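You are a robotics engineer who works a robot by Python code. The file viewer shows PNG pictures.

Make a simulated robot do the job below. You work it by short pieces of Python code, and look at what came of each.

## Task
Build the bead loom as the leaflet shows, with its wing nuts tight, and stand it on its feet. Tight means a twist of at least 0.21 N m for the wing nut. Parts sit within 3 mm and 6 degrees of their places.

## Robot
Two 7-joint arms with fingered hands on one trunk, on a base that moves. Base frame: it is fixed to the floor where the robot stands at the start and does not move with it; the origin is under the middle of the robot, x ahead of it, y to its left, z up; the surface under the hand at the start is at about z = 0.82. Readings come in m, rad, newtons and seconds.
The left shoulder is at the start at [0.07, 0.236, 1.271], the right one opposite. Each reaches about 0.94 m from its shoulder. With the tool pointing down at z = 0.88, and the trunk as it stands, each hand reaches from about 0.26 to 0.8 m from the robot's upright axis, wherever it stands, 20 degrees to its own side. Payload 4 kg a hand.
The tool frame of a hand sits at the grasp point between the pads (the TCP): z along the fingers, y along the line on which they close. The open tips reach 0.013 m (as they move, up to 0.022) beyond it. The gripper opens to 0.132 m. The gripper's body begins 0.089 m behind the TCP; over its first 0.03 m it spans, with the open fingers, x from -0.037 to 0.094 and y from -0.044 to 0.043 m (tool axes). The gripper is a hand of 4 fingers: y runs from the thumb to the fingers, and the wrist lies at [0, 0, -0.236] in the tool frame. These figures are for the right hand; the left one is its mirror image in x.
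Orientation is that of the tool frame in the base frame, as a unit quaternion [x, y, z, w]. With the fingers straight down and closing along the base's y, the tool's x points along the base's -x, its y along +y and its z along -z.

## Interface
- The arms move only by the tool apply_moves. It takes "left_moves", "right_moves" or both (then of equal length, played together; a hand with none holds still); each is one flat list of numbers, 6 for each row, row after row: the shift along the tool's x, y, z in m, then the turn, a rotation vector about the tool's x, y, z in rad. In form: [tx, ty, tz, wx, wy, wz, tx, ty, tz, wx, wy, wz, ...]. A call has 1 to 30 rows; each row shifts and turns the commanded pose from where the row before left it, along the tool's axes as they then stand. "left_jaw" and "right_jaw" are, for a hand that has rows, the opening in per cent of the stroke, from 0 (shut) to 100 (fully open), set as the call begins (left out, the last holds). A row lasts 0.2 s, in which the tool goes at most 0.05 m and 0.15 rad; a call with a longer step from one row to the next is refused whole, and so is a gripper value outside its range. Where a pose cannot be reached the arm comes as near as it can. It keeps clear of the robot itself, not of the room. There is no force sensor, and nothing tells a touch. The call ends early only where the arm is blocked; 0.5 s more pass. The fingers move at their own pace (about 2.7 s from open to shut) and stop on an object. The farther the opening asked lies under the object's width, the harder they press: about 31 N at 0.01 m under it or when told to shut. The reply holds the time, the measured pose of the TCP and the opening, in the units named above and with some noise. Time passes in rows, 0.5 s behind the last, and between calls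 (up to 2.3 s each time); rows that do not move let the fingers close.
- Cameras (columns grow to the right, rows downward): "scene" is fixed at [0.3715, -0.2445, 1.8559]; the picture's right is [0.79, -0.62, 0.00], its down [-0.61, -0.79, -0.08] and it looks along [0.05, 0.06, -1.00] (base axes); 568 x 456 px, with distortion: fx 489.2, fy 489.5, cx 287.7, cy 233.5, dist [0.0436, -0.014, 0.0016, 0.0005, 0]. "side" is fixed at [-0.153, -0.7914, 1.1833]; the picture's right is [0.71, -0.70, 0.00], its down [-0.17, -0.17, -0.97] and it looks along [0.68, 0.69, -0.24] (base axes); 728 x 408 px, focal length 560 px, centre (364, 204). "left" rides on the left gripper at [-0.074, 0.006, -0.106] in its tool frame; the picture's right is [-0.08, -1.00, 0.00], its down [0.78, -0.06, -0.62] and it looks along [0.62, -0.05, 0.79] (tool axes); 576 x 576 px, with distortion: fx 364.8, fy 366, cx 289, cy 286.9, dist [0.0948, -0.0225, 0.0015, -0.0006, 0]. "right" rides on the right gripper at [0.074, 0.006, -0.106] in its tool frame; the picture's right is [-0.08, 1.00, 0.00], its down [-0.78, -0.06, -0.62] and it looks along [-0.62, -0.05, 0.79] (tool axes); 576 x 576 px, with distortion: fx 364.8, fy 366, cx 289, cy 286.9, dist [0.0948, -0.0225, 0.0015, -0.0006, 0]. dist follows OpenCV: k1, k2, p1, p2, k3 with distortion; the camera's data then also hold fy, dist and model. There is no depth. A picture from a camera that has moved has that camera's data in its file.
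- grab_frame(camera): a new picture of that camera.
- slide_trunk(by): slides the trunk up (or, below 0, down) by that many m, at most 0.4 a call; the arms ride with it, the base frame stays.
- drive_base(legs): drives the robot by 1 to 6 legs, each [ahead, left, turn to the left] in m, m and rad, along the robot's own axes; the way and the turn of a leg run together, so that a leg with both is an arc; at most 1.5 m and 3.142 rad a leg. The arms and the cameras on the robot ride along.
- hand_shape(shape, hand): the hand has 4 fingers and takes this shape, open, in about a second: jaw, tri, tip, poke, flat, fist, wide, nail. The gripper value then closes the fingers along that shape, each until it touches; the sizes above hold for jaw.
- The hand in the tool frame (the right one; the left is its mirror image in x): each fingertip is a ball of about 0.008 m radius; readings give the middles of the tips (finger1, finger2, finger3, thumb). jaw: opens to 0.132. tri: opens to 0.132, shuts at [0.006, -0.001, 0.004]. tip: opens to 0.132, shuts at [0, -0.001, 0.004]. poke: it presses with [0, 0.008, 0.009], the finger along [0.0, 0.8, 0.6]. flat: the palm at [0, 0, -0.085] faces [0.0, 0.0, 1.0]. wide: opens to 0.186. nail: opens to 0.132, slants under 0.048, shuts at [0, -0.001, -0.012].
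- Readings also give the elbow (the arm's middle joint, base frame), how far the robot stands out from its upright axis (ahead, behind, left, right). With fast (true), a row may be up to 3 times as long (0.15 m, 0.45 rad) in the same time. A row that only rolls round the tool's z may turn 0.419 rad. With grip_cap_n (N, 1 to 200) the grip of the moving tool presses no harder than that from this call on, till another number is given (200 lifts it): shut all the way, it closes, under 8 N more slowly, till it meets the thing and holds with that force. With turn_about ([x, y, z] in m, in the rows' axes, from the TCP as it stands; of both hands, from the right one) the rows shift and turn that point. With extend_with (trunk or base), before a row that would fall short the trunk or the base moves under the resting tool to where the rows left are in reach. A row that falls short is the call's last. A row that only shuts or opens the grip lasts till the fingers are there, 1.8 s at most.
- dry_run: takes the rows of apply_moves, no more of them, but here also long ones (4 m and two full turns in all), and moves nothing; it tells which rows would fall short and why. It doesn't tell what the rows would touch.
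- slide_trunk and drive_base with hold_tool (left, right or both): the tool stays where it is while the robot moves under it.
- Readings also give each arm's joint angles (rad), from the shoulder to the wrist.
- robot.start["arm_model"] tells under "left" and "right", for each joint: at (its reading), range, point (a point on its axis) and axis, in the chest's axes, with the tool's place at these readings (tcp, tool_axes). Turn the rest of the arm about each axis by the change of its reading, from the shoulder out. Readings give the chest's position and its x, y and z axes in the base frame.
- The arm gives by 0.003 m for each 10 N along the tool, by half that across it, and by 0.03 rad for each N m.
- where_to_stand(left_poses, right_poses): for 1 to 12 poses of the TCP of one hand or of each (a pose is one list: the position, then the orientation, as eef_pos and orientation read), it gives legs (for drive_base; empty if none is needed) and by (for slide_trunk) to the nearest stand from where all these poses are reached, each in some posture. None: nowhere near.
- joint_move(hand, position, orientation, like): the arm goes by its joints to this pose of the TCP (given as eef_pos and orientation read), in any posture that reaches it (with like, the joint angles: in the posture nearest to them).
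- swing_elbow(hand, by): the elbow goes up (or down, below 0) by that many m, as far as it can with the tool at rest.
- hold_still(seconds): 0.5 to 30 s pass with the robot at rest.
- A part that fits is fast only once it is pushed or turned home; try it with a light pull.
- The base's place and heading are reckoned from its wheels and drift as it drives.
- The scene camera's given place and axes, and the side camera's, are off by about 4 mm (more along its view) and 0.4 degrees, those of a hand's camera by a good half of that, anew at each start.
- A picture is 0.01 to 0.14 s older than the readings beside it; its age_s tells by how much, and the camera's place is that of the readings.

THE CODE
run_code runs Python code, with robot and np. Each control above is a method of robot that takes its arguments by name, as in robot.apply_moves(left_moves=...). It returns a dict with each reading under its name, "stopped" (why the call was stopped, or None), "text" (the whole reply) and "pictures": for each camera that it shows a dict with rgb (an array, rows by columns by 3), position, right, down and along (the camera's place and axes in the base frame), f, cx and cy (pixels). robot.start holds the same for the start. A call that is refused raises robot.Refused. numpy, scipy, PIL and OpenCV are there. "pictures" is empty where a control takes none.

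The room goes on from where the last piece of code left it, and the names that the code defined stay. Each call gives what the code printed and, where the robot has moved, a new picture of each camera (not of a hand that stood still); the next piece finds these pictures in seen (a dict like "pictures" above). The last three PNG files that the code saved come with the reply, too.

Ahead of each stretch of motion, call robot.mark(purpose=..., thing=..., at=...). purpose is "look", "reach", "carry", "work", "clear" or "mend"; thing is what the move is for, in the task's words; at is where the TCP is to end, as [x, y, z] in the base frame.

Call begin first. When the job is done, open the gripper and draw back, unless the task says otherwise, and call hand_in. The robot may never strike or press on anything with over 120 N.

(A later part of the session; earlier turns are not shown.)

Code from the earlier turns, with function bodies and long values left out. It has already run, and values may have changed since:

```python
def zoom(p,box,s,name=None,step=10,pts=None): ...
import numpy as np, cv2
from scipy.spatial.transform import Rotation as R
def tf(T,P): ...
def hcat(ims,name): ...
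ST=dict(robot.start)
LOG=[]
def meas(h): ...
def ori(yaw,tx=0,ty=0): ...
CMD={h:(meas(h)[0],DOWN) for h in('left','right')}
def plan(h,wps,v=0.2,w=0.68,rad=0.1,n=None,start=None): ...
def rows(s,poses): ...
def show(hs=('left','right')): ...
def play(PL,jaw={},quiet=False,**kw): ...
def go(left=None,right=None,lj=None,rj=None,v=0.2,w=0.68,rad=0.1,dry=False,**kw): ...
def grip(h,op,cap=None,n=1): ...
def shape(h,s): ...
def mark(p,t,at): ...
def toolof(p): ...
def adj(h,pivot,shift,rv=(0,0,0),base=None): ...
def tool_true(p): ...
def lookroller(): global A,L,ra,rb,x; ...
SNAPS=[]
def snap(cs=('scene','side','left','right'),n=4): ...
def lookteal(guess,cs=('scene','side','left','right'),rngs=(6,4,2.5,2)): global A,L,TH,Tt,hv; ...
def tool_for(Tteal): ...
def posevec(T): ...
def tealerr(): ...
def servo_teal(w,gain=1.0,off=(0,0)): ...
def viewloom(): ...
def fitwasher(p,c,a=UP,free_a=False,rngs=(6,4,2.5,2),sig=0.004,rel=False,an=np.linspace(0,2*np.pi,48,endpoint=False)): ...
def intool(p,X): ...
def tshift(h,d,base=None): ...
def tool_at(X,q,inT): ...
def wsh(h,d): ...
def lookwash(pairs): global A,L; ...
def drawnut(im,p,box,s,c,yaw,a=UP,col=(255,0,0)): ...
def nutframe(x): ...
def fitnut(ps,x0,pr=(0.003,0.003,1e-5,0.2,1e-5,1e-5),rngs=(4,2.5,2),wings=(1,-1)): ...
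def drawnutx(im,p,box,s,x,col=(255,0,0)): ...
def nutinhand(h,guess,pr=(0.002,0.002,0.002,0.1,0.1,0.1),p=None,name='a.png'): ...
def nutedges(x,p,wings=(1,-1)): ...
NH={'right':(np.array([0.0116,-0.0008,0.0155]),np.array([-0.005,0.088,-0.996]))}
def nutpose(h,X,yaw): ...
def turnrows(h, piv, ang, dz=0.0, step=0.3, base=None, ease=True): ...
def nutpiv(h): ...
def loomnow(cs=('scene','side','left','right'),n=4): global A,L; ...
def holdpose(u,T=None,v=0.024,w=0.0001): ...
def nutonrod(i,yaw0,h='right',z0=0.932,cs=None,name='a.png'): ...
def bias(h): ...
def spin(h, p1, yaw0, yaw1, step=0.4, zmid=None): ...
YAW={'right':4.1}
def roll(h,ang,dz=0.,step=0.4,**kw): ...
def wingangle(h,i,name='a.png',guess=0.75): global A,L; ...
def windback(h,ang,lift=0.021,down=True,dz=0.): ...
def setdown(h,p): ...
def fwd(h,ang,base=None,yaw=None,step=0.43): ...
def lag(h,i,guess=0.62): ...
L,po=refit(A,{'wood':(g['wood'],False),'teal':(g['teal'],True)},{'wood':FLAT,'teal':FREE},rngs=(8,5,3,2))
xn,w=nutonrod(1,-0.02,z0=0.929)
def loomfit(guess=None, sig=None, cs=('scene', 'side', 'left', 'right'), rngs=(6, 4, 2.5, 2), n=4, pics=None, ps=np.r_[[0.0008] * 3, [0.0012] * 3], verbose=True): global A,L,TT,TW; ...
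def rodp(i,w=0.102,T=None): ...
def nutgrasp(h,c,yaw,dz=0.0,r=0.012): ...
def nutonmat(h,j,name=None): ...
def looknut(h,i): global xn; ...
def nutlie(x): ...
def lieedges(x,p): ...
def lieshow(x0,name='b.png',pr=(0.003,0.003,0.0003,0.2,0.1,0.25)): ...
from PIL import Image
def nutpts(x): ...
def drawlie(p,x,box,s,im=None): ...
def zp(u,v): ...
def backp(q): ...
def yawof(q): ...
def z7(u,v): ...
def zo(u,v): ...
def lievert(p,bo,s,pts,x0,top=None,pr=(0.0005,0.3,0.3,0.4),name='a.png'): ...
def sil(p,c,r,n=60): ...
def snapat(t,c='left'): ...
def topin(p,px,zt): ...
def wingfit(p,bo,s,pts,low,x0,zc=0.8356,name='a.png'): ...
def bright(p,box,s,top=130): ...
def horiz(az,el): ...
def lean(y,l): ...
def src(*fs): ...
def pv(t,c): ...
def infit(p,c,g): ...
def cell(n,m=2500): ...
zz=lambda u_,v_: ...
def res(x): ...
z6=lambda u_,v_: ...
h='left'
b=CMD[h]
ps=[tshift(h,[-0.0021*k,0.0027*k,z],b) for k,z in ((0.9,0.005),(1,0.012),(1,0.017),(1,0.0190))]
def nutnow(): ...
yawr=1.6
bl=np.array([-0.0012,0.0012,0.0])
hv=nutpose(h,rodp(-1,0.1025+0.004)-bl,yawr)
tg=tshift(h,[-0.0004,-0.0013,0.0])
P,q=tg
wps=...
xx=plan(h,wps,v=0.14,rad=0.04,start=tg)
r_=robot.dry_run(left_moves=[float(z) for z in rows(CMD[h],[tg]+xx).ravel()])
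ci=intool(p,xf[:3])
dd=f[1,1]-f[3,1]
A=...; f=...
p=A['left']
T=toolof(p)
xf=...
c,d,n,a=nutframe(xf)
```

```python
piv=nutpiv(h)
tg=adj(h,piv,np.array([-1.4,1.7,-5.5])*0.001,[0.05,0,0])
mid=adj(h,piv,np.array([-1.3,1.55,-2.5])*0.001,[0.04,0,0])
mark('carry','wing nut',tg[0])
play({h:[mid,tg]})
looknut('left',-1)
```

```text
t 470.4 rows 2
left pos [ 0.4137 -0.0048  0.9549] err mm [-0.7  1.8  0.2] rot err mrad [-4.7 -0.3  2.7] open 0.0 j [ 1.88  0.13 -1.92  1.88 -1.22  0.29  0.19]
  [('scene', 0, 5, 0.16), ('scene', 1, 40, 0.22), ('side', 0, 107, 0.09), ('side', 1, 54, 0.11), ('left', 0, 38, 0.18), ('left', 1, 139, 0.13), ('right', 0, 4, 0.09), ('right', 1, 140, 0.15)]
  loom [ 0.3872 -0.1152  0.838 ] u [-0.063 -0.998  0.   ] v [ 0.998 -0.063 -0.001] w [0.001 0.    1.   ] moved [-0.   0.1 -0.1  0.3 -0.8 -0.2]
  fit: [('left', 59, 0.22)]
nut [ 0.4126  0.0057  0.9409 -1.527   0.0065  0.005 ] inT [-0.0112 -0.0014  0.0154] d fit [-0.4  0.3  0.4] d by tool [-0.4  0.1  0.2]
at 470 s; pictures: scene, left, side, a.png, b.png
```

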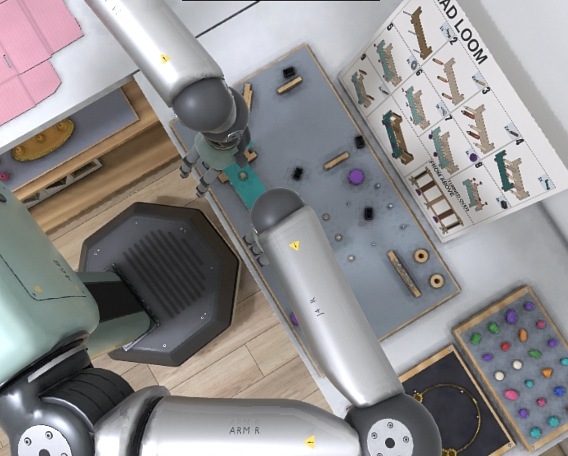

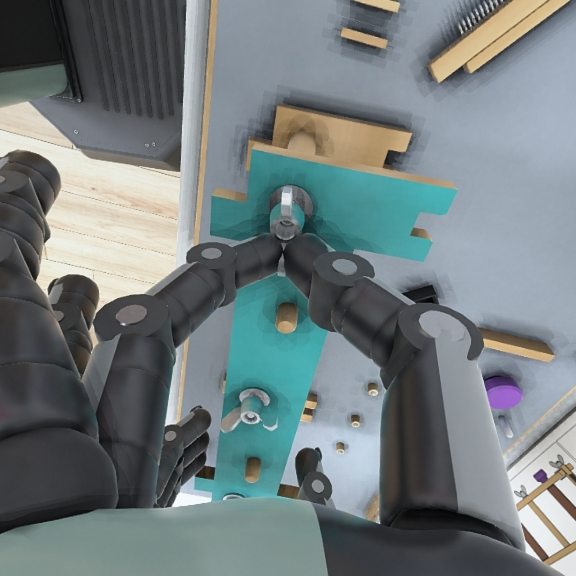

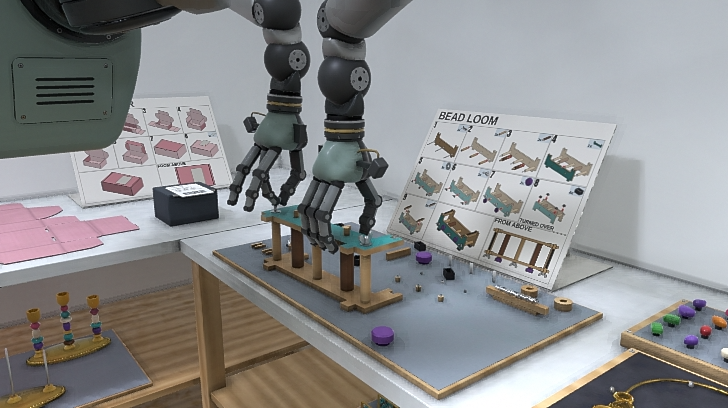

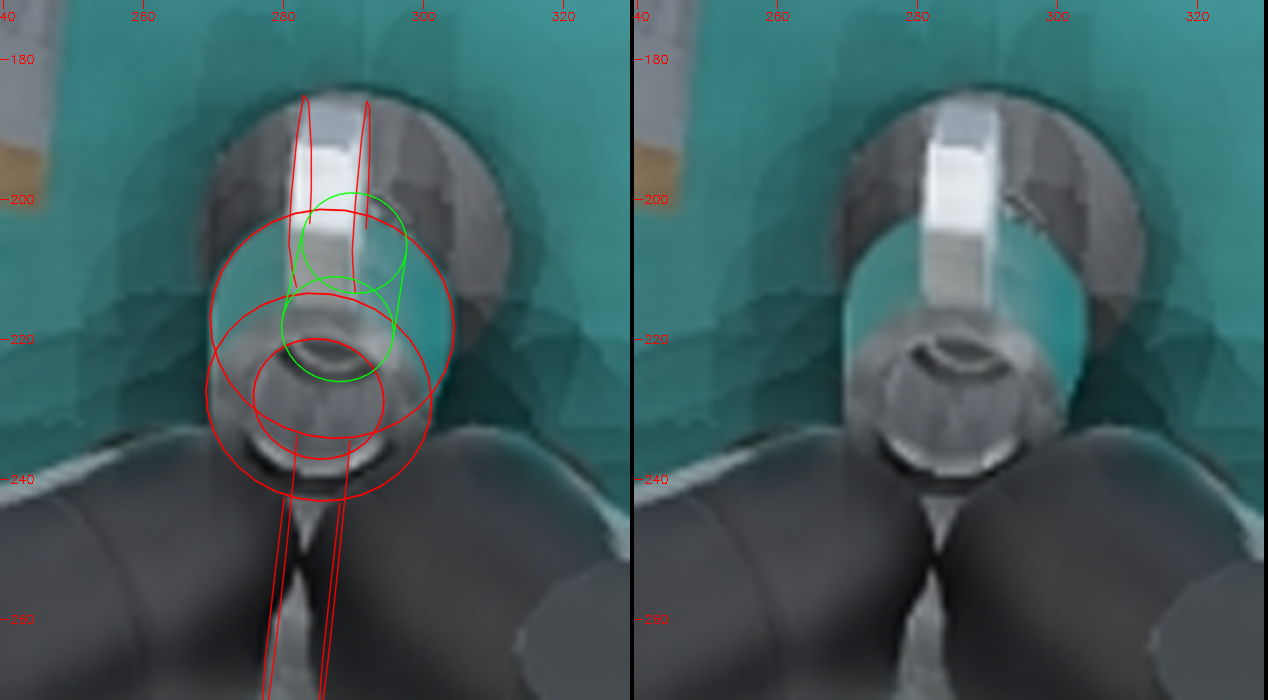

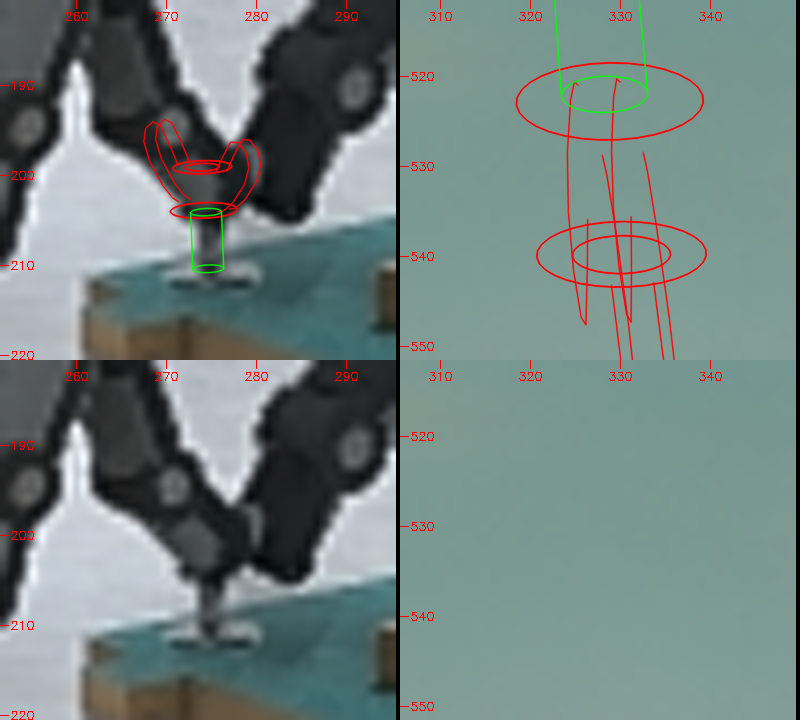

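```python
mark('work','wing nut',CMD[h][0]-[0,0,0.010])
go(left=[wsh(h,[0.3,-0.1,-3])+(0.012,),wsh(h,[0.3,-0.1,-10.0])+(0.02,)],rad=0.05)
looknut(h,-1)
d=xn[:3]-rodp(-1,0.1025)
if np.hypot(*d[:2])<0.0012 and abs(xn[4])<0.08 and abs(xn[5])<0.08 and d[2]<-0.007:
    play({h:turnrows(h,nutpiv(h),0.58,0.0003,0.145,ease=False)}); YAW[h]-=0.58
    looknut(h,-1)
print(ST['left_fingertips'])
```

```text
t 471.5 rows 4
left pos [ 0.4121 -0.0052  0.9477] err mm [-2.6  1.5  3. ] rot err mrad [-3.3 -1.8  1.2] open 0.0 j [ 1.86  0.12 -1.93  1.87 -1.21  0.27  0.18]
  [('scene', 0, 4, 0.67), ('scene', 1, 38, 0.22), ('side', 0, 108, 0.09), ('side', 1, 51, 0.11), ('left', 0, 37, 0.17), ('left', 1, 129, 0.15), ('right', 0, 4, 0.04), ('right', 1, 139, 0.15)]
  loom [ 0.3872 -0.1151  0.838 ] u [-0.064 -0.998  0.   ] v [ 0.998 -0.064 -0.001] w [0.001 0.    1.   ] moved [-0.1  0.  -0.  -0.3 -0.2 -0.7]
  fit: [('left', 60, 0.23)]
nut [ 0.4128  0.0053  0.9331 -1.5219 -0.0036  0.0555] inT [-0.0108 -0.0011  0.0154] d fit [-0.3 -0.2 -7.4] d by tool [-0.1  0.1 -7.5]
t 472.8 rows 4
left pos [ 0.4076 -0.0039  0.9468] err mm [-0.5  1.   1.8] rot err mrad [-1.5 -0.8  5.4] open 0.0 j [ 1.93  0.07 -1.99  1.91 -1.16  0.27 -0.32]
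  [('scene', 0, 2, 1.12), ('scene', 1, 40, 0.19), ('side', 0, 107, 0.09), ('side', 1, 53, 0.11), ('left', 0, 9, 0.06), ('left', 1, 68, 0.06), ('right', 0, 4, 0.04), ('right', 1, 137, 0.15)]
  loom [ 0.3872 -0.1149  0.838 ] u [-0.064 -0.998  0.   ] v [ 0.998 -0.064 -0.001] w [ 0.001 -0.     1.   ] moved [-0.2  0.  -0.  -0.   0.3  0.5]
  fit: [('left', 53, 0.35)]
nut [ 0.4127  0.0055  0.9322 -2.1282  0.0481 -0.1135] inT [-0.0107 -0.0003  0.0157] d fit [-0.4 -0.2 -8.3] d by tool [ 0.7 -0.4 -8.2]
[[-0.0225, 0.078, 0.0029], [-0.0004, 0.0058, 0.0054], [0.0235, 0.0781, 0.0044], [-0.0002, -0.0093, 0.0035]]
at 473 s; pictures: scene, left, side, a.png, b.png
```

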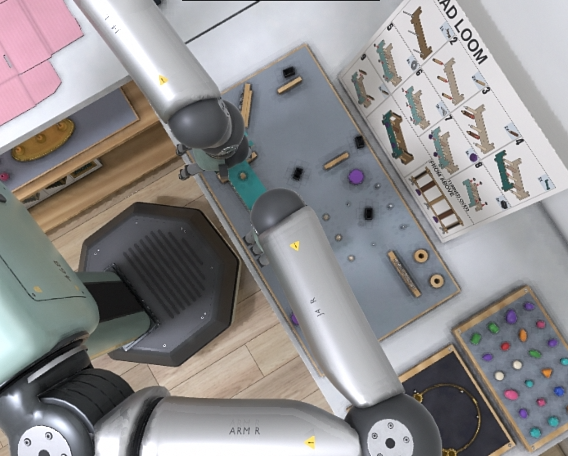

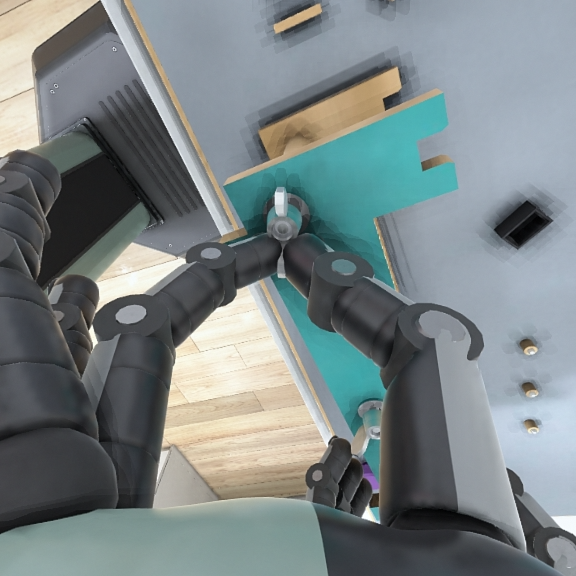

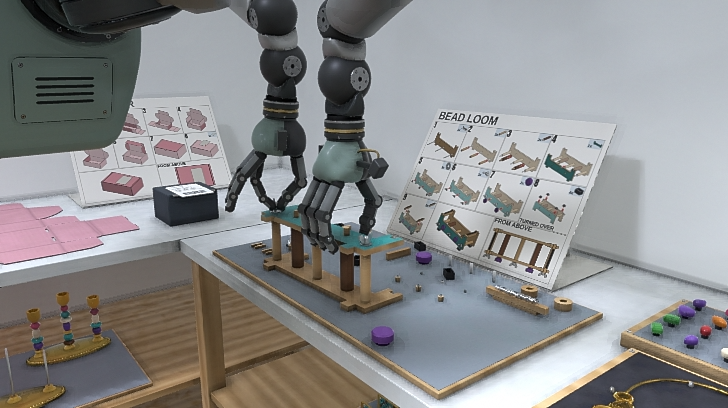

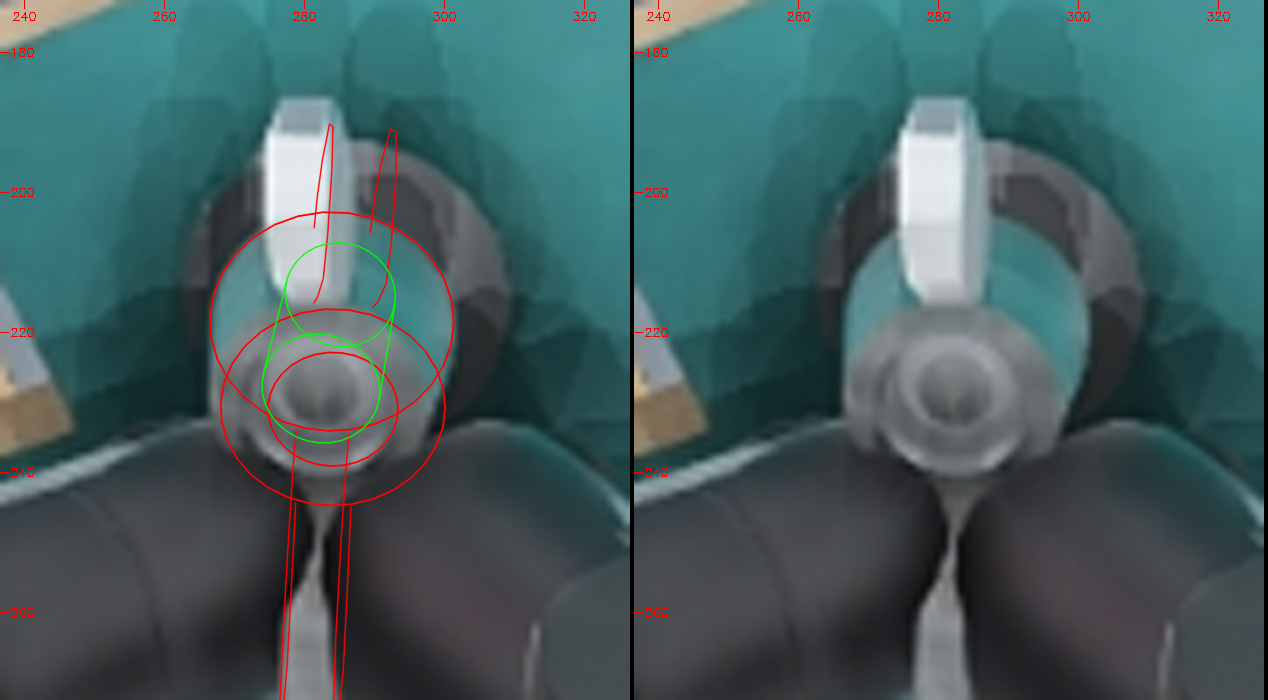

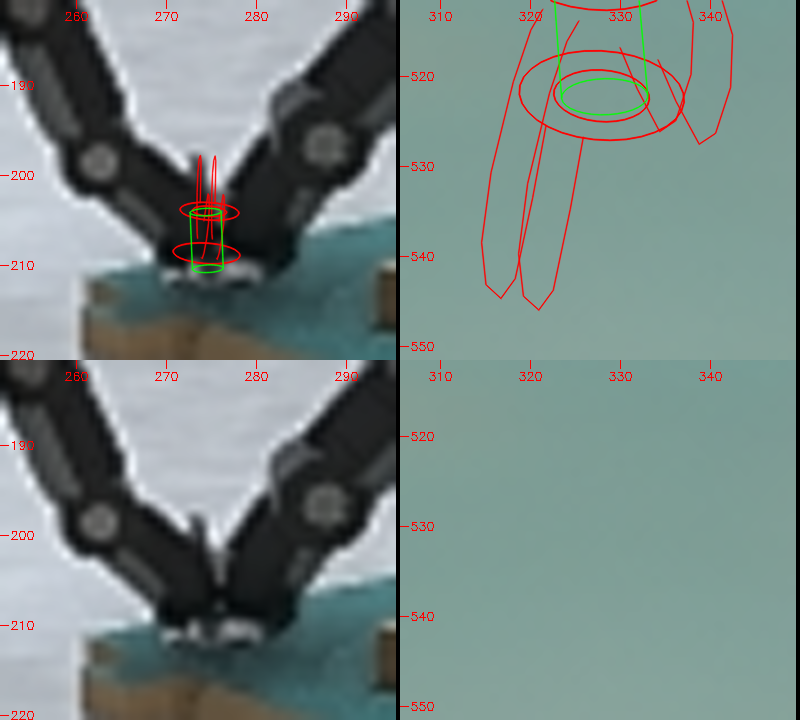

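```python
h='left'; axis=rodp(-1,0.1025)[:2].copy(); bl=np.array([-0.0011,0.0012,0.0008])
print('bias now',tool_true(L[h])[:3,3]-CMD[h][0])
P,q=CMD[h]
mark('clear','wing nut',np.r_[axis,0.976])
play({h:[CMD[h]]*2+plan(h,[wsh(h,[0,0,15]),(np.r_[axis-bl[:2],0.976],ori(1.25))],v=0.1,rad=0.08)},{h:0.022}); YAW[h]=1.25
pg=np.r_[axis,0.9472]-bl; mark('reach','wing nut',pg)
shape(h,'jaw')
x_=spin(h,pg+[0,0,0.024],YAW[h],4.15,step=0.3); x_+=[(pg+[0,0,z],ori(4.15)) for z in(0.022,0.014,0.005,0)]
r=robot.dry_run(left_moves=[float(z) for z in rows(CMD[h],x_).ravel()]); print(r['text'],len(x_))
assert 'every row' in r['text']
play({h:x_},{h:0.012},fast=True,grip_cap_n=30); YAW[h]=4.15
mark('work','teal side',CMD['right'][0]); grip('right',0.044,8)
loomfit(sig=[0.002,0.002,0.0002,0.001,0.001,0.01]); Tl=tool_true(L[h]); print('true tool',Tl[:3,3].round(4),'rod',rodp(-1,0.1).round(4)); print(np.array(ST['left_fingertips']))
a,im=lag(h,-1,guess=1.46); Image.fromarray(im).save('a.png')
```

```text
bias now [-0.0005  0.0001  0.0023]
t 475.5 rows 6
left pos [0.4143 0.0052 0.9759] err mm [ 0.1  0.7 -0.1] rot err mrad [ 0.  0. -3.] open 0.0222 j [ 1.96  0.2  -1.92  2.01 -1.17  0.22 -0.1 ]
None 0.1319 [[-0.0227  0.0749  0.0051]
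 [-0.0004  0.0717  0.0059]
 [ 0.0229  0.0746  0.0051]
 [-0.0004 -0.0709  0.005 ]]
every row is in reach
left fingertips at the last pose, as now bent (base frame): [[0.464, -0.053, 0.942], [0.474, -0.032, 0.941], [0.489, -0.015, 0.942], [0.353, 0.044, 0.942]] 15
t 479.9 rows 15
left pos [0.414  0.0059 0.9471] err mm [-0.2  1.4  0.7] rot err mrad [ 1.  -1.8  4.8] open 0.0126 j [ 1.83  0.2  -1.89  1.98 -1.23  0.13  2.78]
t 481.4 rows 1
right pos [ 0.4064 -0.1823  0.9294] err mm [-1.  -0.1  2.3] rot err mrad [ 1.5 -1.   2.5] open 0.0443 j [ 1.87  0.71 -2.05  2.23 -1.21  0.02 -0.02]
[[ 0.022   0.029   0.0047]
 [ 0.      0.0296  0.0051]
 [-0.0225  0.0303  0.0054]
 [-0.0001 -0.031   0.0037]]
  [('scene', 0, 4, 0.77), ('scene', 1, 39, 0.17), ('side', 0, 106, 0.1), ('side', 1, 48, 0.15), ('left', 0, 7, 0.13), ('left', 1, 31, 0.17), ('right', 0, 5, 0.49), ('right', 1, 133, 0.16)]
  loom [ 0.3871 -0.1151  0.838 ] u [-0.061 -0.998 -0.001] v [ 0.998 -0.061  0.   ] w [-0.    -0.001  1.   ] moved [ 0.1 -0.2  0.   1.2  1.4  2.6]
true tool [0.4127 0.0069 0.9478] rod [0.4125 0.0055 0.9381]
[[-0.0228  0.0146  0.0051]
 [ 0.0001  0.0133  0.0052]
 [ 0.0233  0.0145  0.0062]
 [-0.0004 -0.0159  0.0036]]
  t 481.4 lag angle 1.49 n 47 in tool [-0.0017  0.0009  0.0148] yaw err 4.8 other 2.5 j7 2.775 [ 0.0001  0.0133  0.0052 -0.0004 -0.0159  0.0036]
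at 481 s; pictures: scene, right, left, side, a.png
```

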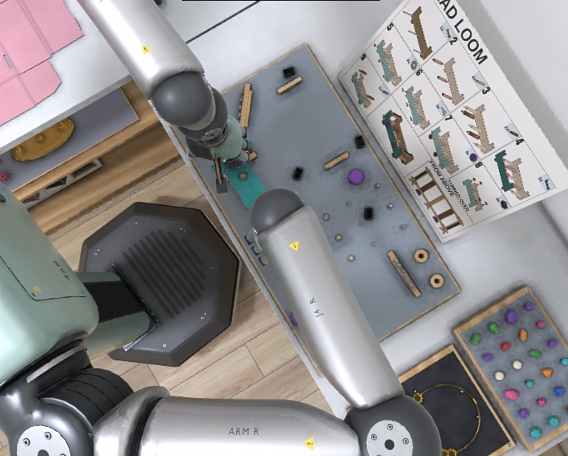

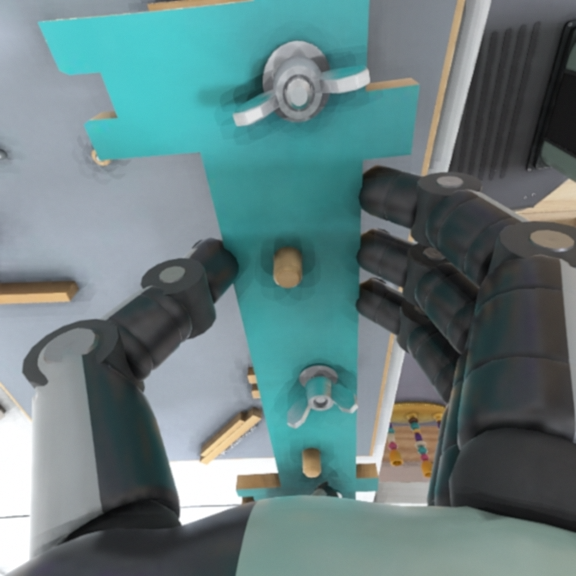

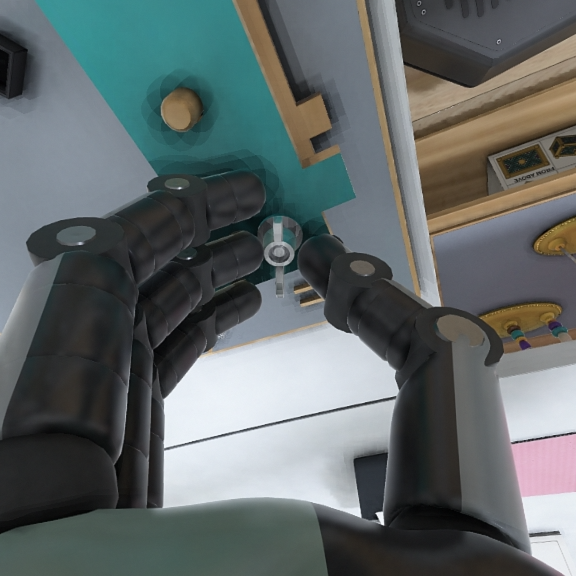

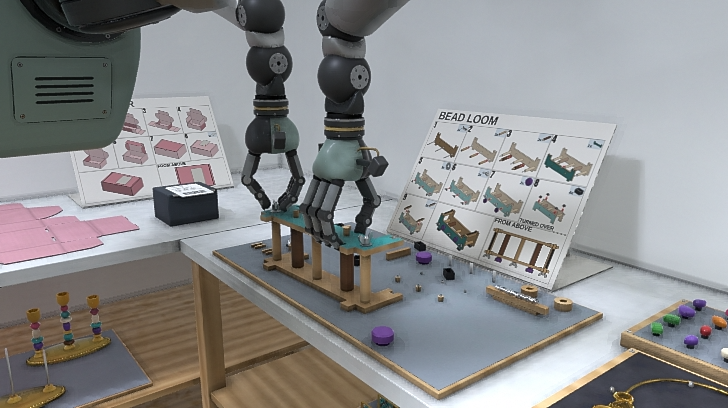

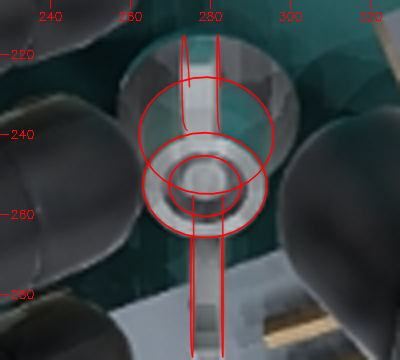

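```python
Z0=CMD[h][0]+[-0.0002,-0.001,-0.0012]
mark('work','wing nut',Z0); ims=[]
play({h:fwd(h,2.4,Z0+[0,0,0.0005],step=0.41)},fast=True); a,im=lag(h,-1); ims.append(im)
if 0.5<a<0.85:
    Z0=Z0+[0,0,-0.0004]
    play({h:fwd(h,3.2,Z0,step=0.41)},fast=True); a,im=lag(h,-1); ims.append(im)
hcat(ims,'a.png'); print(YAW); show()
```

```text
t 483.5 rows 7
left pos [0.4126 0.0051 0.9463] err mm [-1.4  1.6  0.6] rot err mrad [ 4.6 -3.8 -0.7] open 0.0122 j [ 2.03  0.11 -2.11  2.01 -0.95  0.22  0.45]
  t 483.5 lag angle 0.76 n 39 in tool [-0.0007 -0.0001  0.0142] yaw err -0.7 other 2.5 j7 0.454 [ 0.0001  0.0133  0.0052 -0.0004 -0.0159  0.0036]
t 485.8 rows 9
left pos [0.4134 0.0055 0.9447] err mm [-0.6  2.  -0.1] rot err mrad [ 5.8 -2.5 -4.8] open 0.0122 j [ 2.2  -0.01 -2.31  2.03 -0.67  0.29 -2.66]
  t 485.8 lag angle 0.61 n 40 in tool [ 0.0003 -0.0005  0.0142] yaw err -4.8 other 2.5 j7 -2.662 [-0.0003  0.0154  0.0044 -0.0004 -0.0159  0.0036]
{'right': 3.37, 'left': -1.4499999999999997}
left pos [0.4134 0.0055 0.9447] err mm [-0.6  2.  -0.1] rot err mrad [ 5.8 -2.5 -4.8] open 0.0122 j [ 2.2  -0.01 -2.31  2.03 -0.67  0.29 -2.66]
right pos [ 0.4062 -0.1822  0.929 ] err mm [-1.2 -0.   1.9] rot err mrad [3.  0.4 2.5] open 0.0446 j [ 1.87  0.71 -2.05  2.23 -1.21  0.02 -0.02]
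at 486 s; pictures: scene, left, side, a.png
```

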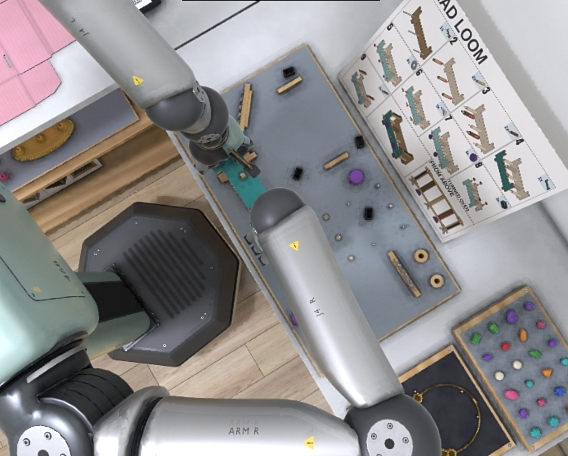

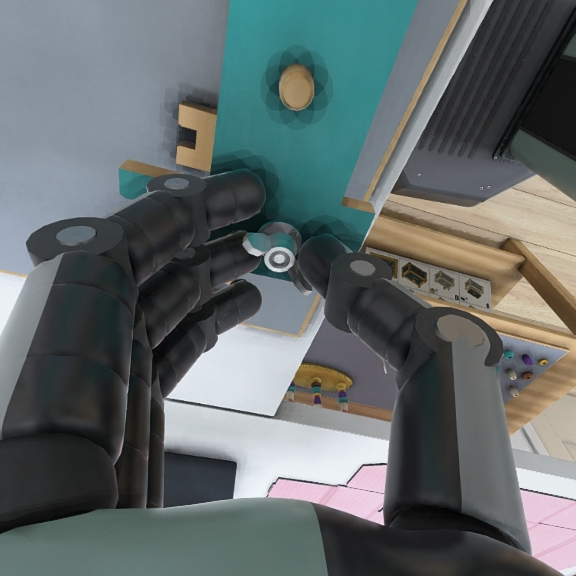

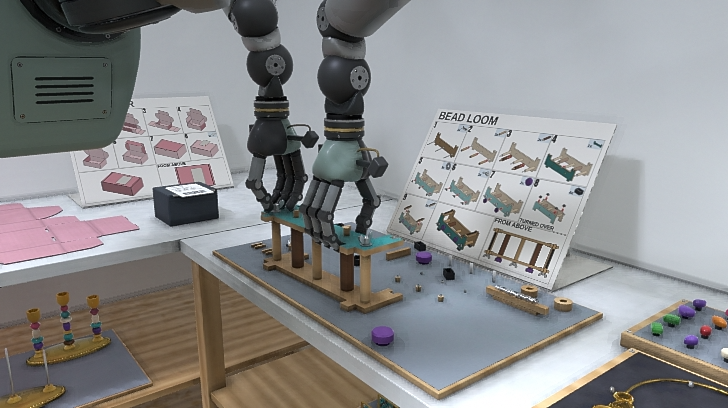

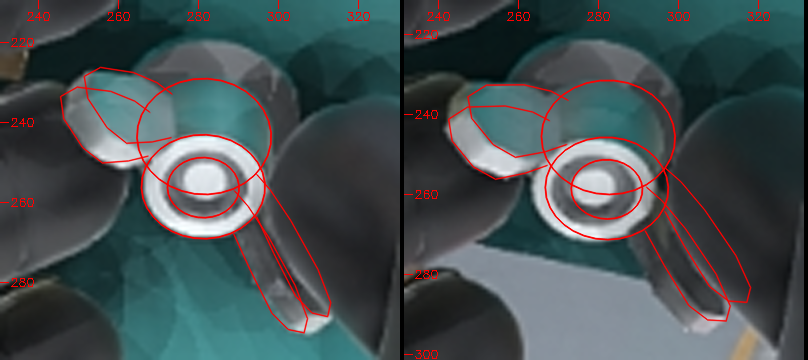

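```python
ims=[]; TURN={-1:5.3}
def cyc(h,dz):
    x_=windback(h,3.65,dz=dz); return x_,x_[-1][0]
for k in range(4):
    x_,Z0=cyc(h,-0.0004)
    play({h:x_+fwd(h,3.65,Z0)},fast=True,quiet=True); TURN[-1]+=np.pi; a,im=lag(h,-1,guess=0.68); ims.append(im)
    if a<0.55 or a>0.9: break
hcat(ims,'a.png'); print(TURN,Z0); show()
loomfit(sig=[0.002,0.002,0.0002,0.001,0.001,0.01])
```

```text
t 490.8 lag angle 0.60 n 42 in tool [ 0.0001 -0.0002  0.0142] yaw err -0.5 other 2.5 j7 -2.653 [-0.0003  0.0154  0.0044 -0.0004 -0.0159  0.0036]
  t 495.8 lag angle 0.70 n 40 in tool [0.     0.001  0.0145] yaw err -4.8 other 2.5 j7 -2.649 [-0.0003  0.0154  0.0044 -0.0004 -0.0159  0.0036]
  t 500.9 lag angle 0.61 n 33 in tool [ 0.0004 -0.      0.0147] yaw err -0.5 other 2.5 j7 -2.66 [-0.0003  0.0154  0.0044 -0.0004 -0.0159  0.0036]
  t 506.1 lag angle 0.53 n 31 in tool [0.0001 0.0014 0.0137] yaw err -4.8 other 2.5 j7 -2.655 [-0.0003  0.0154  0.0044 -0.0004 -0.0159  0.0036]
{-1: 17.866370614359173} [0.414  0.0035 0.9432]
left pos [0.4132 0.0049 0.9434] err mm [-0.8  1.4  0.2] rot err mrad [ 2.7  3.  -4.8] open 0.0122 j [ 2.22 -0.03 -2.33  2.03 -0.64  0.29 -2.66]
right pos [ 0.4063 -0.182   0.9291] err mm [-1.1  0.2  2. ] rot err mrad [3.  0.4 2.5] open 0.0446 j [ 1.87  0.71 -2.05  2.23 -1.21  0.02 -0.02]
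  [('scene', 0, 4, 0.54), ('scene', 1, 30, 0.15), ('side', 0, 106, 0.08), ('side', 1, 53, 0.18), ('left', 0, 16, 0.17), ('left', 1, 34, 0.13), ('right', 0, 4, 0.16), ('right', 1, 129, 0.17)]
  loom [ 0.3871 -0.1148  0.838 ] u [-0.065 -0.998 -0.002] v [ 0.998 -0.065 -0.001] w [ 0.001 -0.002  1.   ] moved [-0.1  0.1 -0.  -1.2  0.2 -4. ]
at 506 s; pictures: scene, side, a.png
```

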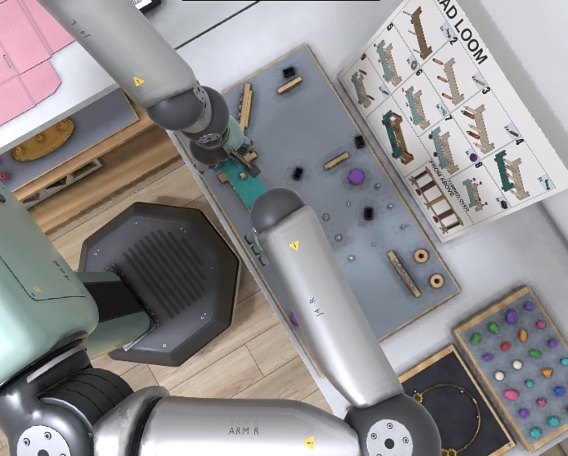

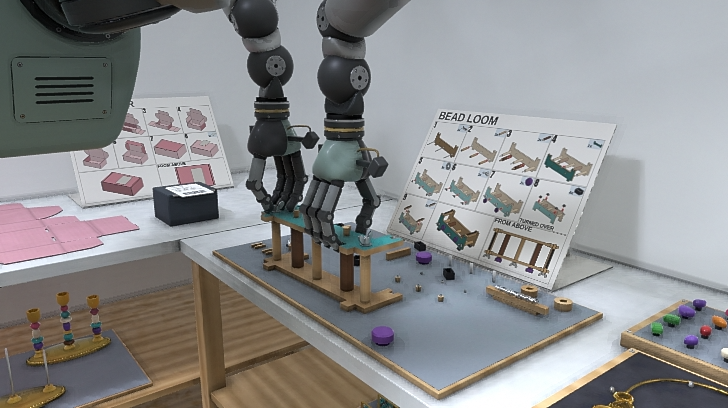

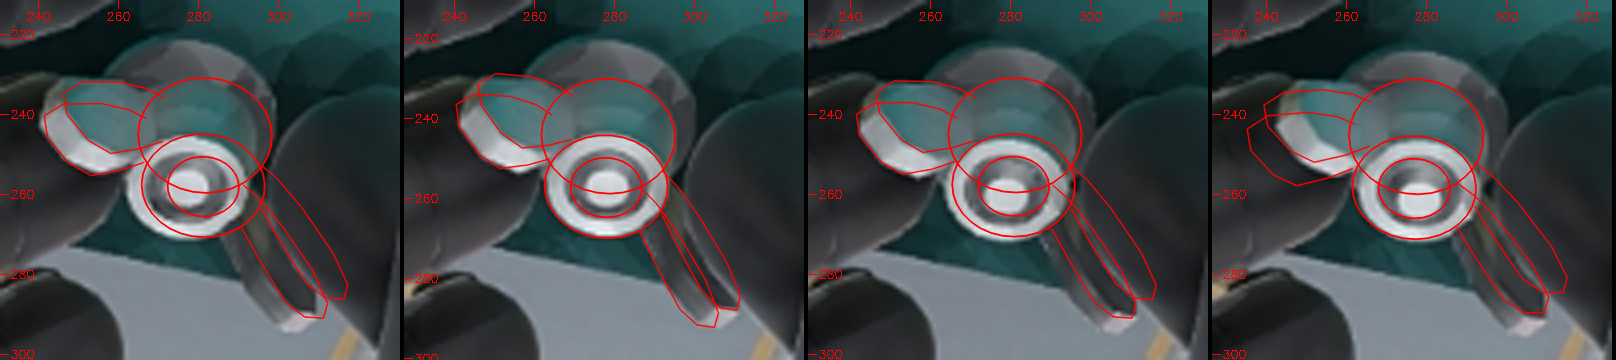

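```python
def yawof(qq):
    x=R.from_quat(qq).apply([1,0,0]); return np.arctan2(-x[1],-x[0])
for l in LOG:
    if 270<l['t']<332:
        f=np.array(l['right_fingertips']); print(l['t'],'R yaw %.3f'%yawof(l['right_orientation']),'j7',l['right_joint angles'][6],'z',l['right_eef_pos'],'op',l['right_opening'],f[1],f[3],'L yaw %.3f'%yawof(l['left_orientation']),l['left_eef_pos'])
ts=[s[0] for s in SNAPS if 290<s[0]<330 and 'right' in s[1]]; print(ts)
ims=[]
for t in sorted(set(ts))[-10:]:
    im=zoom(snapat(t,'right'),(235,205,345,305),3,None,20); cv2.putText(im,str(t),(30,50),0,0.7,(255,255,0),2); ims.append(im)
hcat(ims[:5],'a.png'); hcat(ims[5:],'b.png')
```

```text
272.4 R yaw 2.149 j7 -0.85 z [0.3798, -0.2686, 0.965] op 0.0125 [0.     0.0138 0.0049] [-0.0006 -0.0156  0.0038] L yaw 1.452 [0.4076, -0.0792, 0.9287]
275.3 R yaw -1.504 j7 2.773 z [0.3796, -0.2697, 0.9453] op 0.0122 [-0.0007  0.014   0.0054] [-0.0006 -0.0156  0.0038] L yaw 1.452 [0.4078, -0.0791, 0.9286]
280.3 R yaw -1.504 j7 2.773 z [0.3802, -0.2692, 0.9447] op 0.0123 [0.0004 0.0152 0.006 ] [ 0.0003 -0.0149  0.0027] L yaw 1.452 [0.4077, -0.0791, 0.9282]
285.3 R yaw -1.497 j7 2.772 z [0.3806, -0.2688, 0.9448] op 0.0112 [0.0003 0.0135 0.0061] [ 0.0001 -0.0162  0.0044] L yaw 1.452 [0.4078, -0.0792, 0.9284]
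287.9 R yaw 2.153 j7 -0.86 z [0.3803, -0.2696, 0.9641] op 0.0133 [-0.0003  0.0142  0.0052] [-0.0001 -0.0162  0.0028] L yaw 1.452 [0.4078, -0.0793, 0.9284]
290.7 R yaw -1.503 j7 2.777 z [0.3804, -0.27, 0.9436] op 0.0128 [-0.0003  0.0142  0.0052] [-0.0001 -0.0162  0.0028] L yaw 1.452 [0.4077, -0.0791, 0.9284]
294.9 R yaw 0.048 j7 1.223 z [0.3807, -0.2701, 0.9431] op 0.0118 [0.     0.015  0.0062] [-0.0004 -0.0157  0.0047] L yaw 1.452 [0.4077, -0.0792, 0.9283]
296.4 R yaw -1.496 j7 2.772 z [0.3788, -0.2692, 0.9423] op 0.0119 [-0.0004  0.0135  0.0055] [ 0.0003 -0.0155  0.0049] L yaw 1.452 [0.4078, -0.0791, 0.9284]
300.5 R yaw 0.599 j7 0.674 z [0.381, -0.2694, 0.9433] op 0.0125 [0.0002 0.0137 0.0061] [ 0.0003 -0.016   0.0021] L yaw 1.448 [0.4087, -0.0796, 0.9286]
303.2 R yaw -0.448 j7 1.721 z [0.3808, -0.2696, 0.9436] op 0.0125 [0.0002 0.0137 0.0061] [ 0.0003 -0.016   0.0021] L yaw 1.449 [0.4089, -0.0796, 0.9282]
305.6 R yaw -1.503 j7 2.772 z [0.3813, -0.2693, 0.9436] op 0.0125 [0.0002 0.0137 0.0061] [ 0.0003 -0.016   0.0021] L yaw 1.449 [0.4087, -0.0796, 0.9281]
310.5 R yaw 0.605 j7 0.667 z [0.3812, -0.2691, 0.9432] op 0.0126 [0.0002 0.0137 0.0061] [ 0.0003 -0.016   0.0021] L yaw 1.448 [0.4074, -0.0792, 0.9273]
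312.9 R yaw -0.443 j7 1.714 z [0.3814, -0.2694, 0.9435] op 0.0125 [0.0002 0.0137 0.0061] [ 0.0003 -0.016   0.0021] L yaw 1.448 [0.4078, -0.0796, 0.9273]
314.8 R yaw -1.479 j7 2.745 z [0.3798, -0.27, 0.9431] op 0.0131 [-0.0007  0.0138  0.004 ] [-0.0004 -0.0173  0.0041] L yaw 1.428 [0.4067, -0.0781, 0.9284]
323.8 R yaw -1.501 j7 2.77 z [0.3799, -0.2719, 0.9434] op 0.0126 [0.0006 0.0147 0.0057] [ 0.0002 -0.0155  0.0033] L yaw 1.436 [0.4065, -0.0763, 0.9297]
326.1 R yaw -1.494 j7 2.756 z [0.3802, -0.2801, 0.9761] op 0.035 [0.0002 0.0247 0.0044] [-0.0006 -0.0262  0.0025] L yaw 1.450 [0.4103, -0.0546, 0.9282]
330.4 R yaw -1.496 j7 2.754 z [0.3802, -0.2805, 0.9759] op 0.035 [0.0002 0.0247 0.0044] [-0.0006 -0.0262  0.0025] L yaw 1.453 [0.4307, -0.0347, 0.9792]
331.2 R yaw -1.496 j7 2.754 z [0.3803, -0.2803, 0.976] op 0.1267 [-0.0003  0.0715  0.0051] [-0.0001 -0.0709  0.005 ] L yaw 1.453 [0.4305, -0.0346, 0.9788]
[290.7, 294.9, 296.4, 300.5, 303.2, 305.6, 310.5, 312.9, 314.8, 314.8, 326.1]
at 506 s; pictures: a.png, b.png
```

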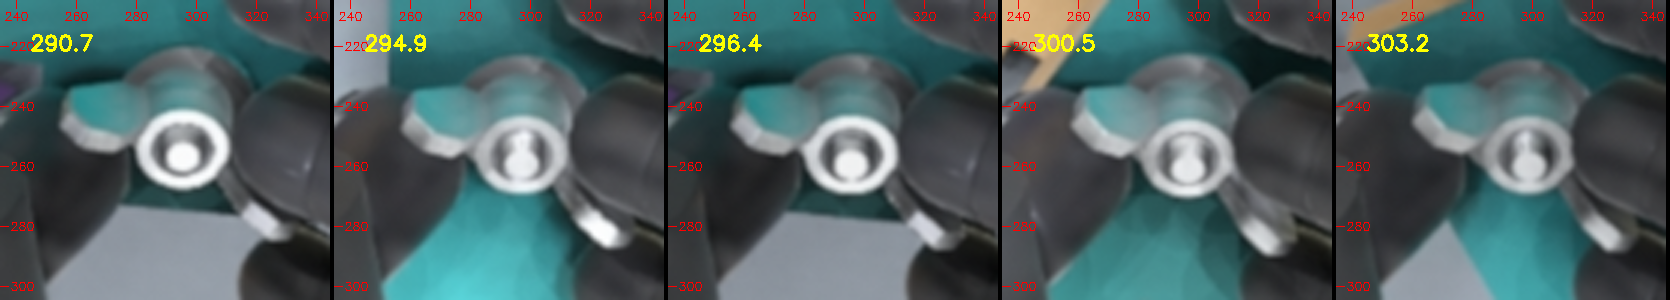

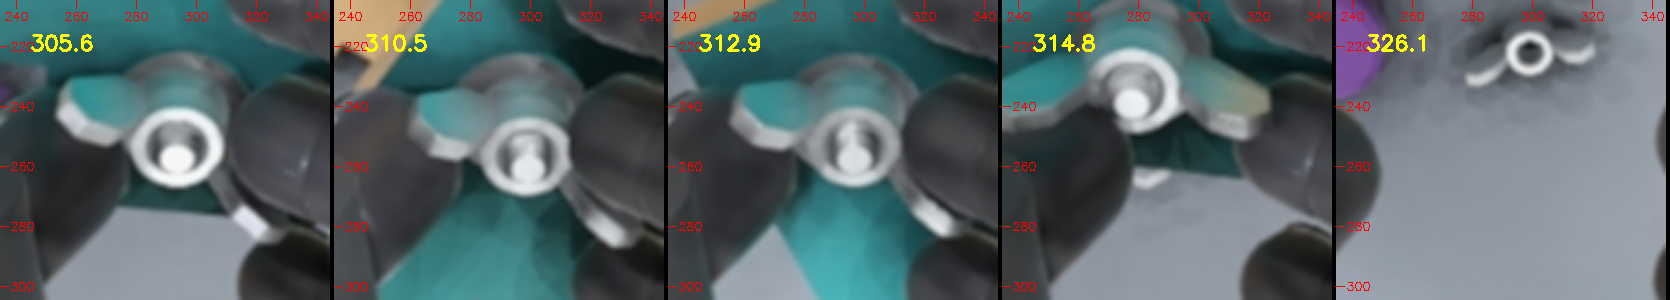

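```python
def gauge(h,lab=''):
    o='left' if h=='right' else 'right'; S_=snap((h,o),5); p=S_[h]
    er=lambda c:(R.from_matrix(toolof(S_[c])[:3,:3])*CMD[c][1].inv()).as_rotvec()[2]*1000
    f=np.array(ST[h+'_fingertips']); print(lab,'t',ST['t'],'yaw err %.1f other %.1f'%(er(h),er(o)),'pos err',((meas(h)[0]-CMD[h][0])*1000).round(1),'op',ST[h+'_opening'],f[1],f[3])
    im=zoom(p,(225,205,335,305) if h=='left' else (238,205,348,305),3,None,20); cv2.putText(im,lab,(30,50),0,0.7,(255,255,0),2); return er(h),im
ims=[gauge(h,'%.1f'%TURN[-1])[1]]
x_,Z0=cyc(h,-0.0003)
play({h:x_+fwd(h,3.65,Z0)},fast=True,quiet=True); TURN[-1]+=np.pi; e,im=gauge(h,'%.1f'%TURN[-1]); ims.append(im)
if e<8:
    x_,Z0=cyc(h,-0.0002); TURN[-1]-=3.65-np.pi
    for j,ang in enumerate((2.45,0.6,0.6)):
        play({h:(x_ if j==0 else [])+fwd(h,ang,Z0)},fast=True,quiet=True); TURN[-1]+=ang; e,im=gauge(h,'%.1f'%TURN[-1]); ims.append(im)
        if e>8: break
hcat(ims,'a.png'); print(YAW,Z0)
```

```text
17.9 t 506.1 yaw err -3.5 other 2.2 pos err [-0.8  1.4  0.2] op 0.0122 [-0.0003  0.0154  0.0044] [-0.0004 -0.0159  0.0036]
21.0 t 511.1 yaw err 1.6 other 2.5 pos err [-1.1  1.4 -0.7] op 0.0122 [-0.0003  0.0154  0.0044] [-0.0004 -0.0159  0.0036]
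22.9 t 516.2 yaw err 0.4 other 1.9 pos err [-0.6  1.9  0.6] op 0.0122 [-0.0003  0.0154  0.0044] [-0.0004 -0.0159  0.0036]
23.5 t 517.1 yaw err -2.1 other 1.8 pos err [-1.9  2.4 -0. ] op 0.0122 [-0.0003  0.0154  0.0044] [-0.0004 -0.0159  0.0036]
24.1 t 518.1 yaw err -0.4 other 1.9 pos err [-2.1  2.  -0.5] op 0.0123 [-0.0003  0.0154  0.0044] [-0.0004 -0.0159  0.0036]
{'right': 3.37, 'left': -1.45} [0.414  0.0035 0.9427]
at 518 s; pictures: scene, side, a.png
```

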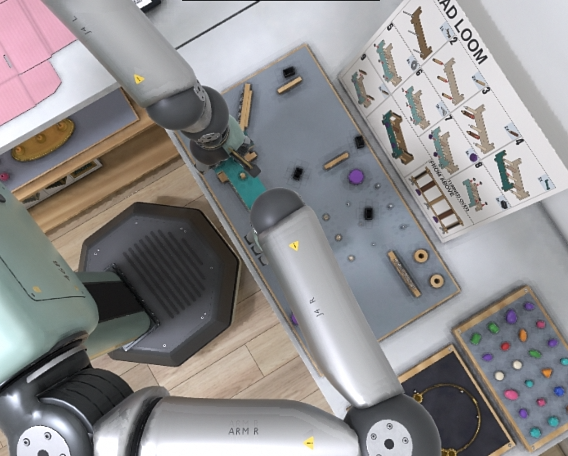

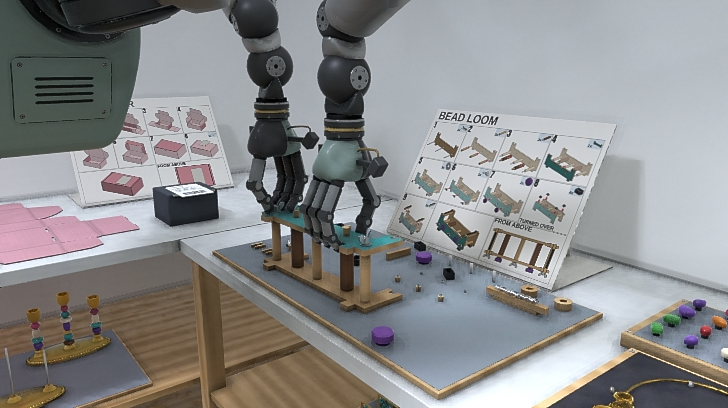

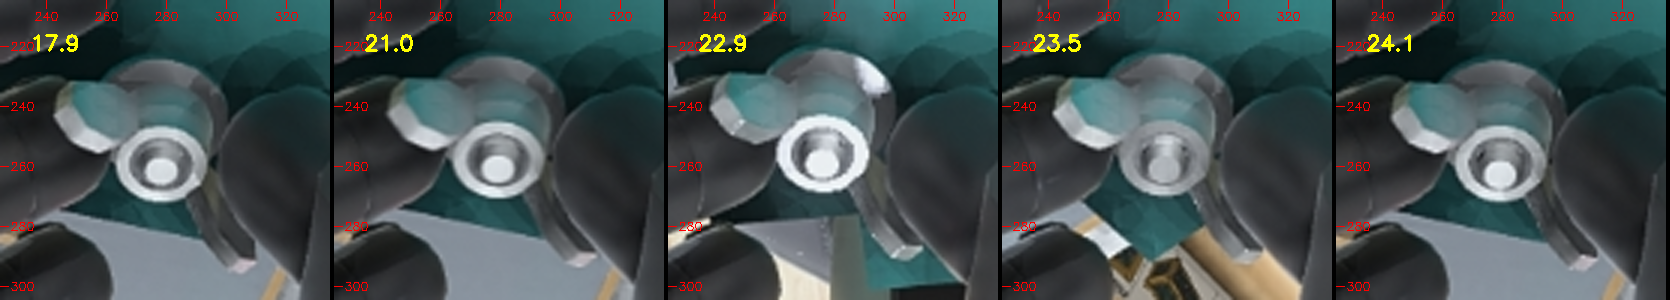

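```python
ims=[]
x_,Z0=cyc(h,-0.0001); TURN[-1]-=3.65-np.pi
for j,ang in enumerate((1.15,0.5,0.5,0.5,0.5,0.5)):
    play({h:(x_ if j==0 else [])+fwd(h,ang,Z0,step=0.3 if j else 0.43)},fast=True,quiet=True); TURN[-1]+=ang; e,im=gauge(h,'%.1f'%TURN[-1]); ims.append(im)
    if e>6 or ST['left_opening']>0.0131: break
hcat(ims,'a.png'); print(YAW,Z0)
```

```text
24.8 t 521.7 yaw err 1.8 other 1.9 pos err [-2.1  2.7  0.5] op 0.0122 [-0.0002  0.0141  0.0051] [-0.0004 -0.0159  0.0036]
25.3 t 522.5 yaw err -0.3 other 2.0 pos err [-0.8  1.6  0.2] op 0.0122 [-0.0002  0.0141  0.0051] [-0.0004 -0.0159  0.0036]
25.8 t 523.3 yaw err 0.5 other 1.9 pos err [-1.6  2.7  0.5] op 0.0123 [0.0003 0.0152 0.0045] [-0.0004 -0.0159  0.0036]
26.3 t 524.2 yaw err -0.2 other 1.9 pos err [-1.6  2.8  0.8] op 0.0122 [0.0003 0.0152 0.0045] [-0.0004 -0.0159  0.0036]
26.8 t 525.0 yaw err 2.5 other 2.0 pos err [-1.2  2.1 -0.2] op 0.0122 [0.0003 0.0152 0.0045] [-0.0004 -0.0159  0.0036]
27.3 t 525.9 yaw err 2.3 other 2.0 pos err [-1.3  1.8  1. ] op 0.0122 [0.0003 0.0152 0.0045] [-0.0004 -0.0159  0.0036]
{'right': 3.37, 'left': -1.4499999999999997} [0.414  0.0035 0.9426]
at 526 s; pictures: scene, side
```

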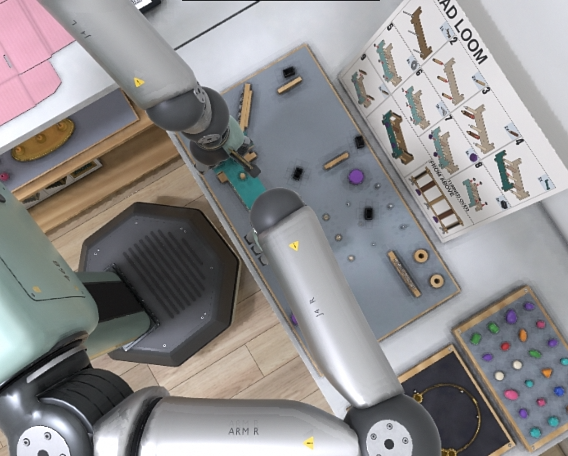

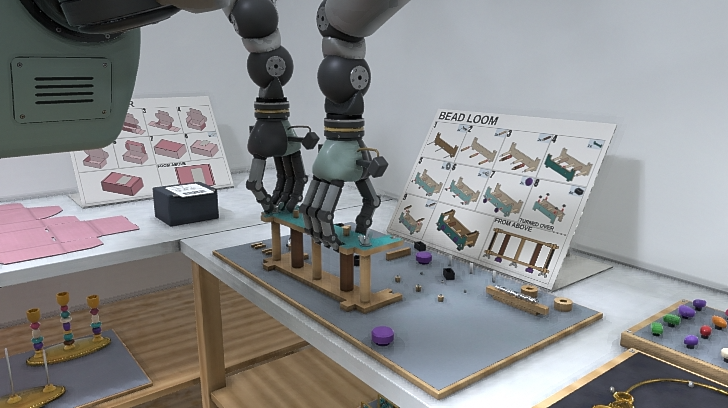

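```python
Image.fromarray(np.vstack([np.hstack(ims[:3]),np.hstack(ims[3:6])])).save('a.png')
p=snap(('left',),8)['left']; hcat([zoom(snapat(506.1),(235,215,320,300),8,None,10),zoom(p,(235,215,320,300),8,None,10)],'b.png')
```

```text
at 526 s; pictures: a.png, b.png
```

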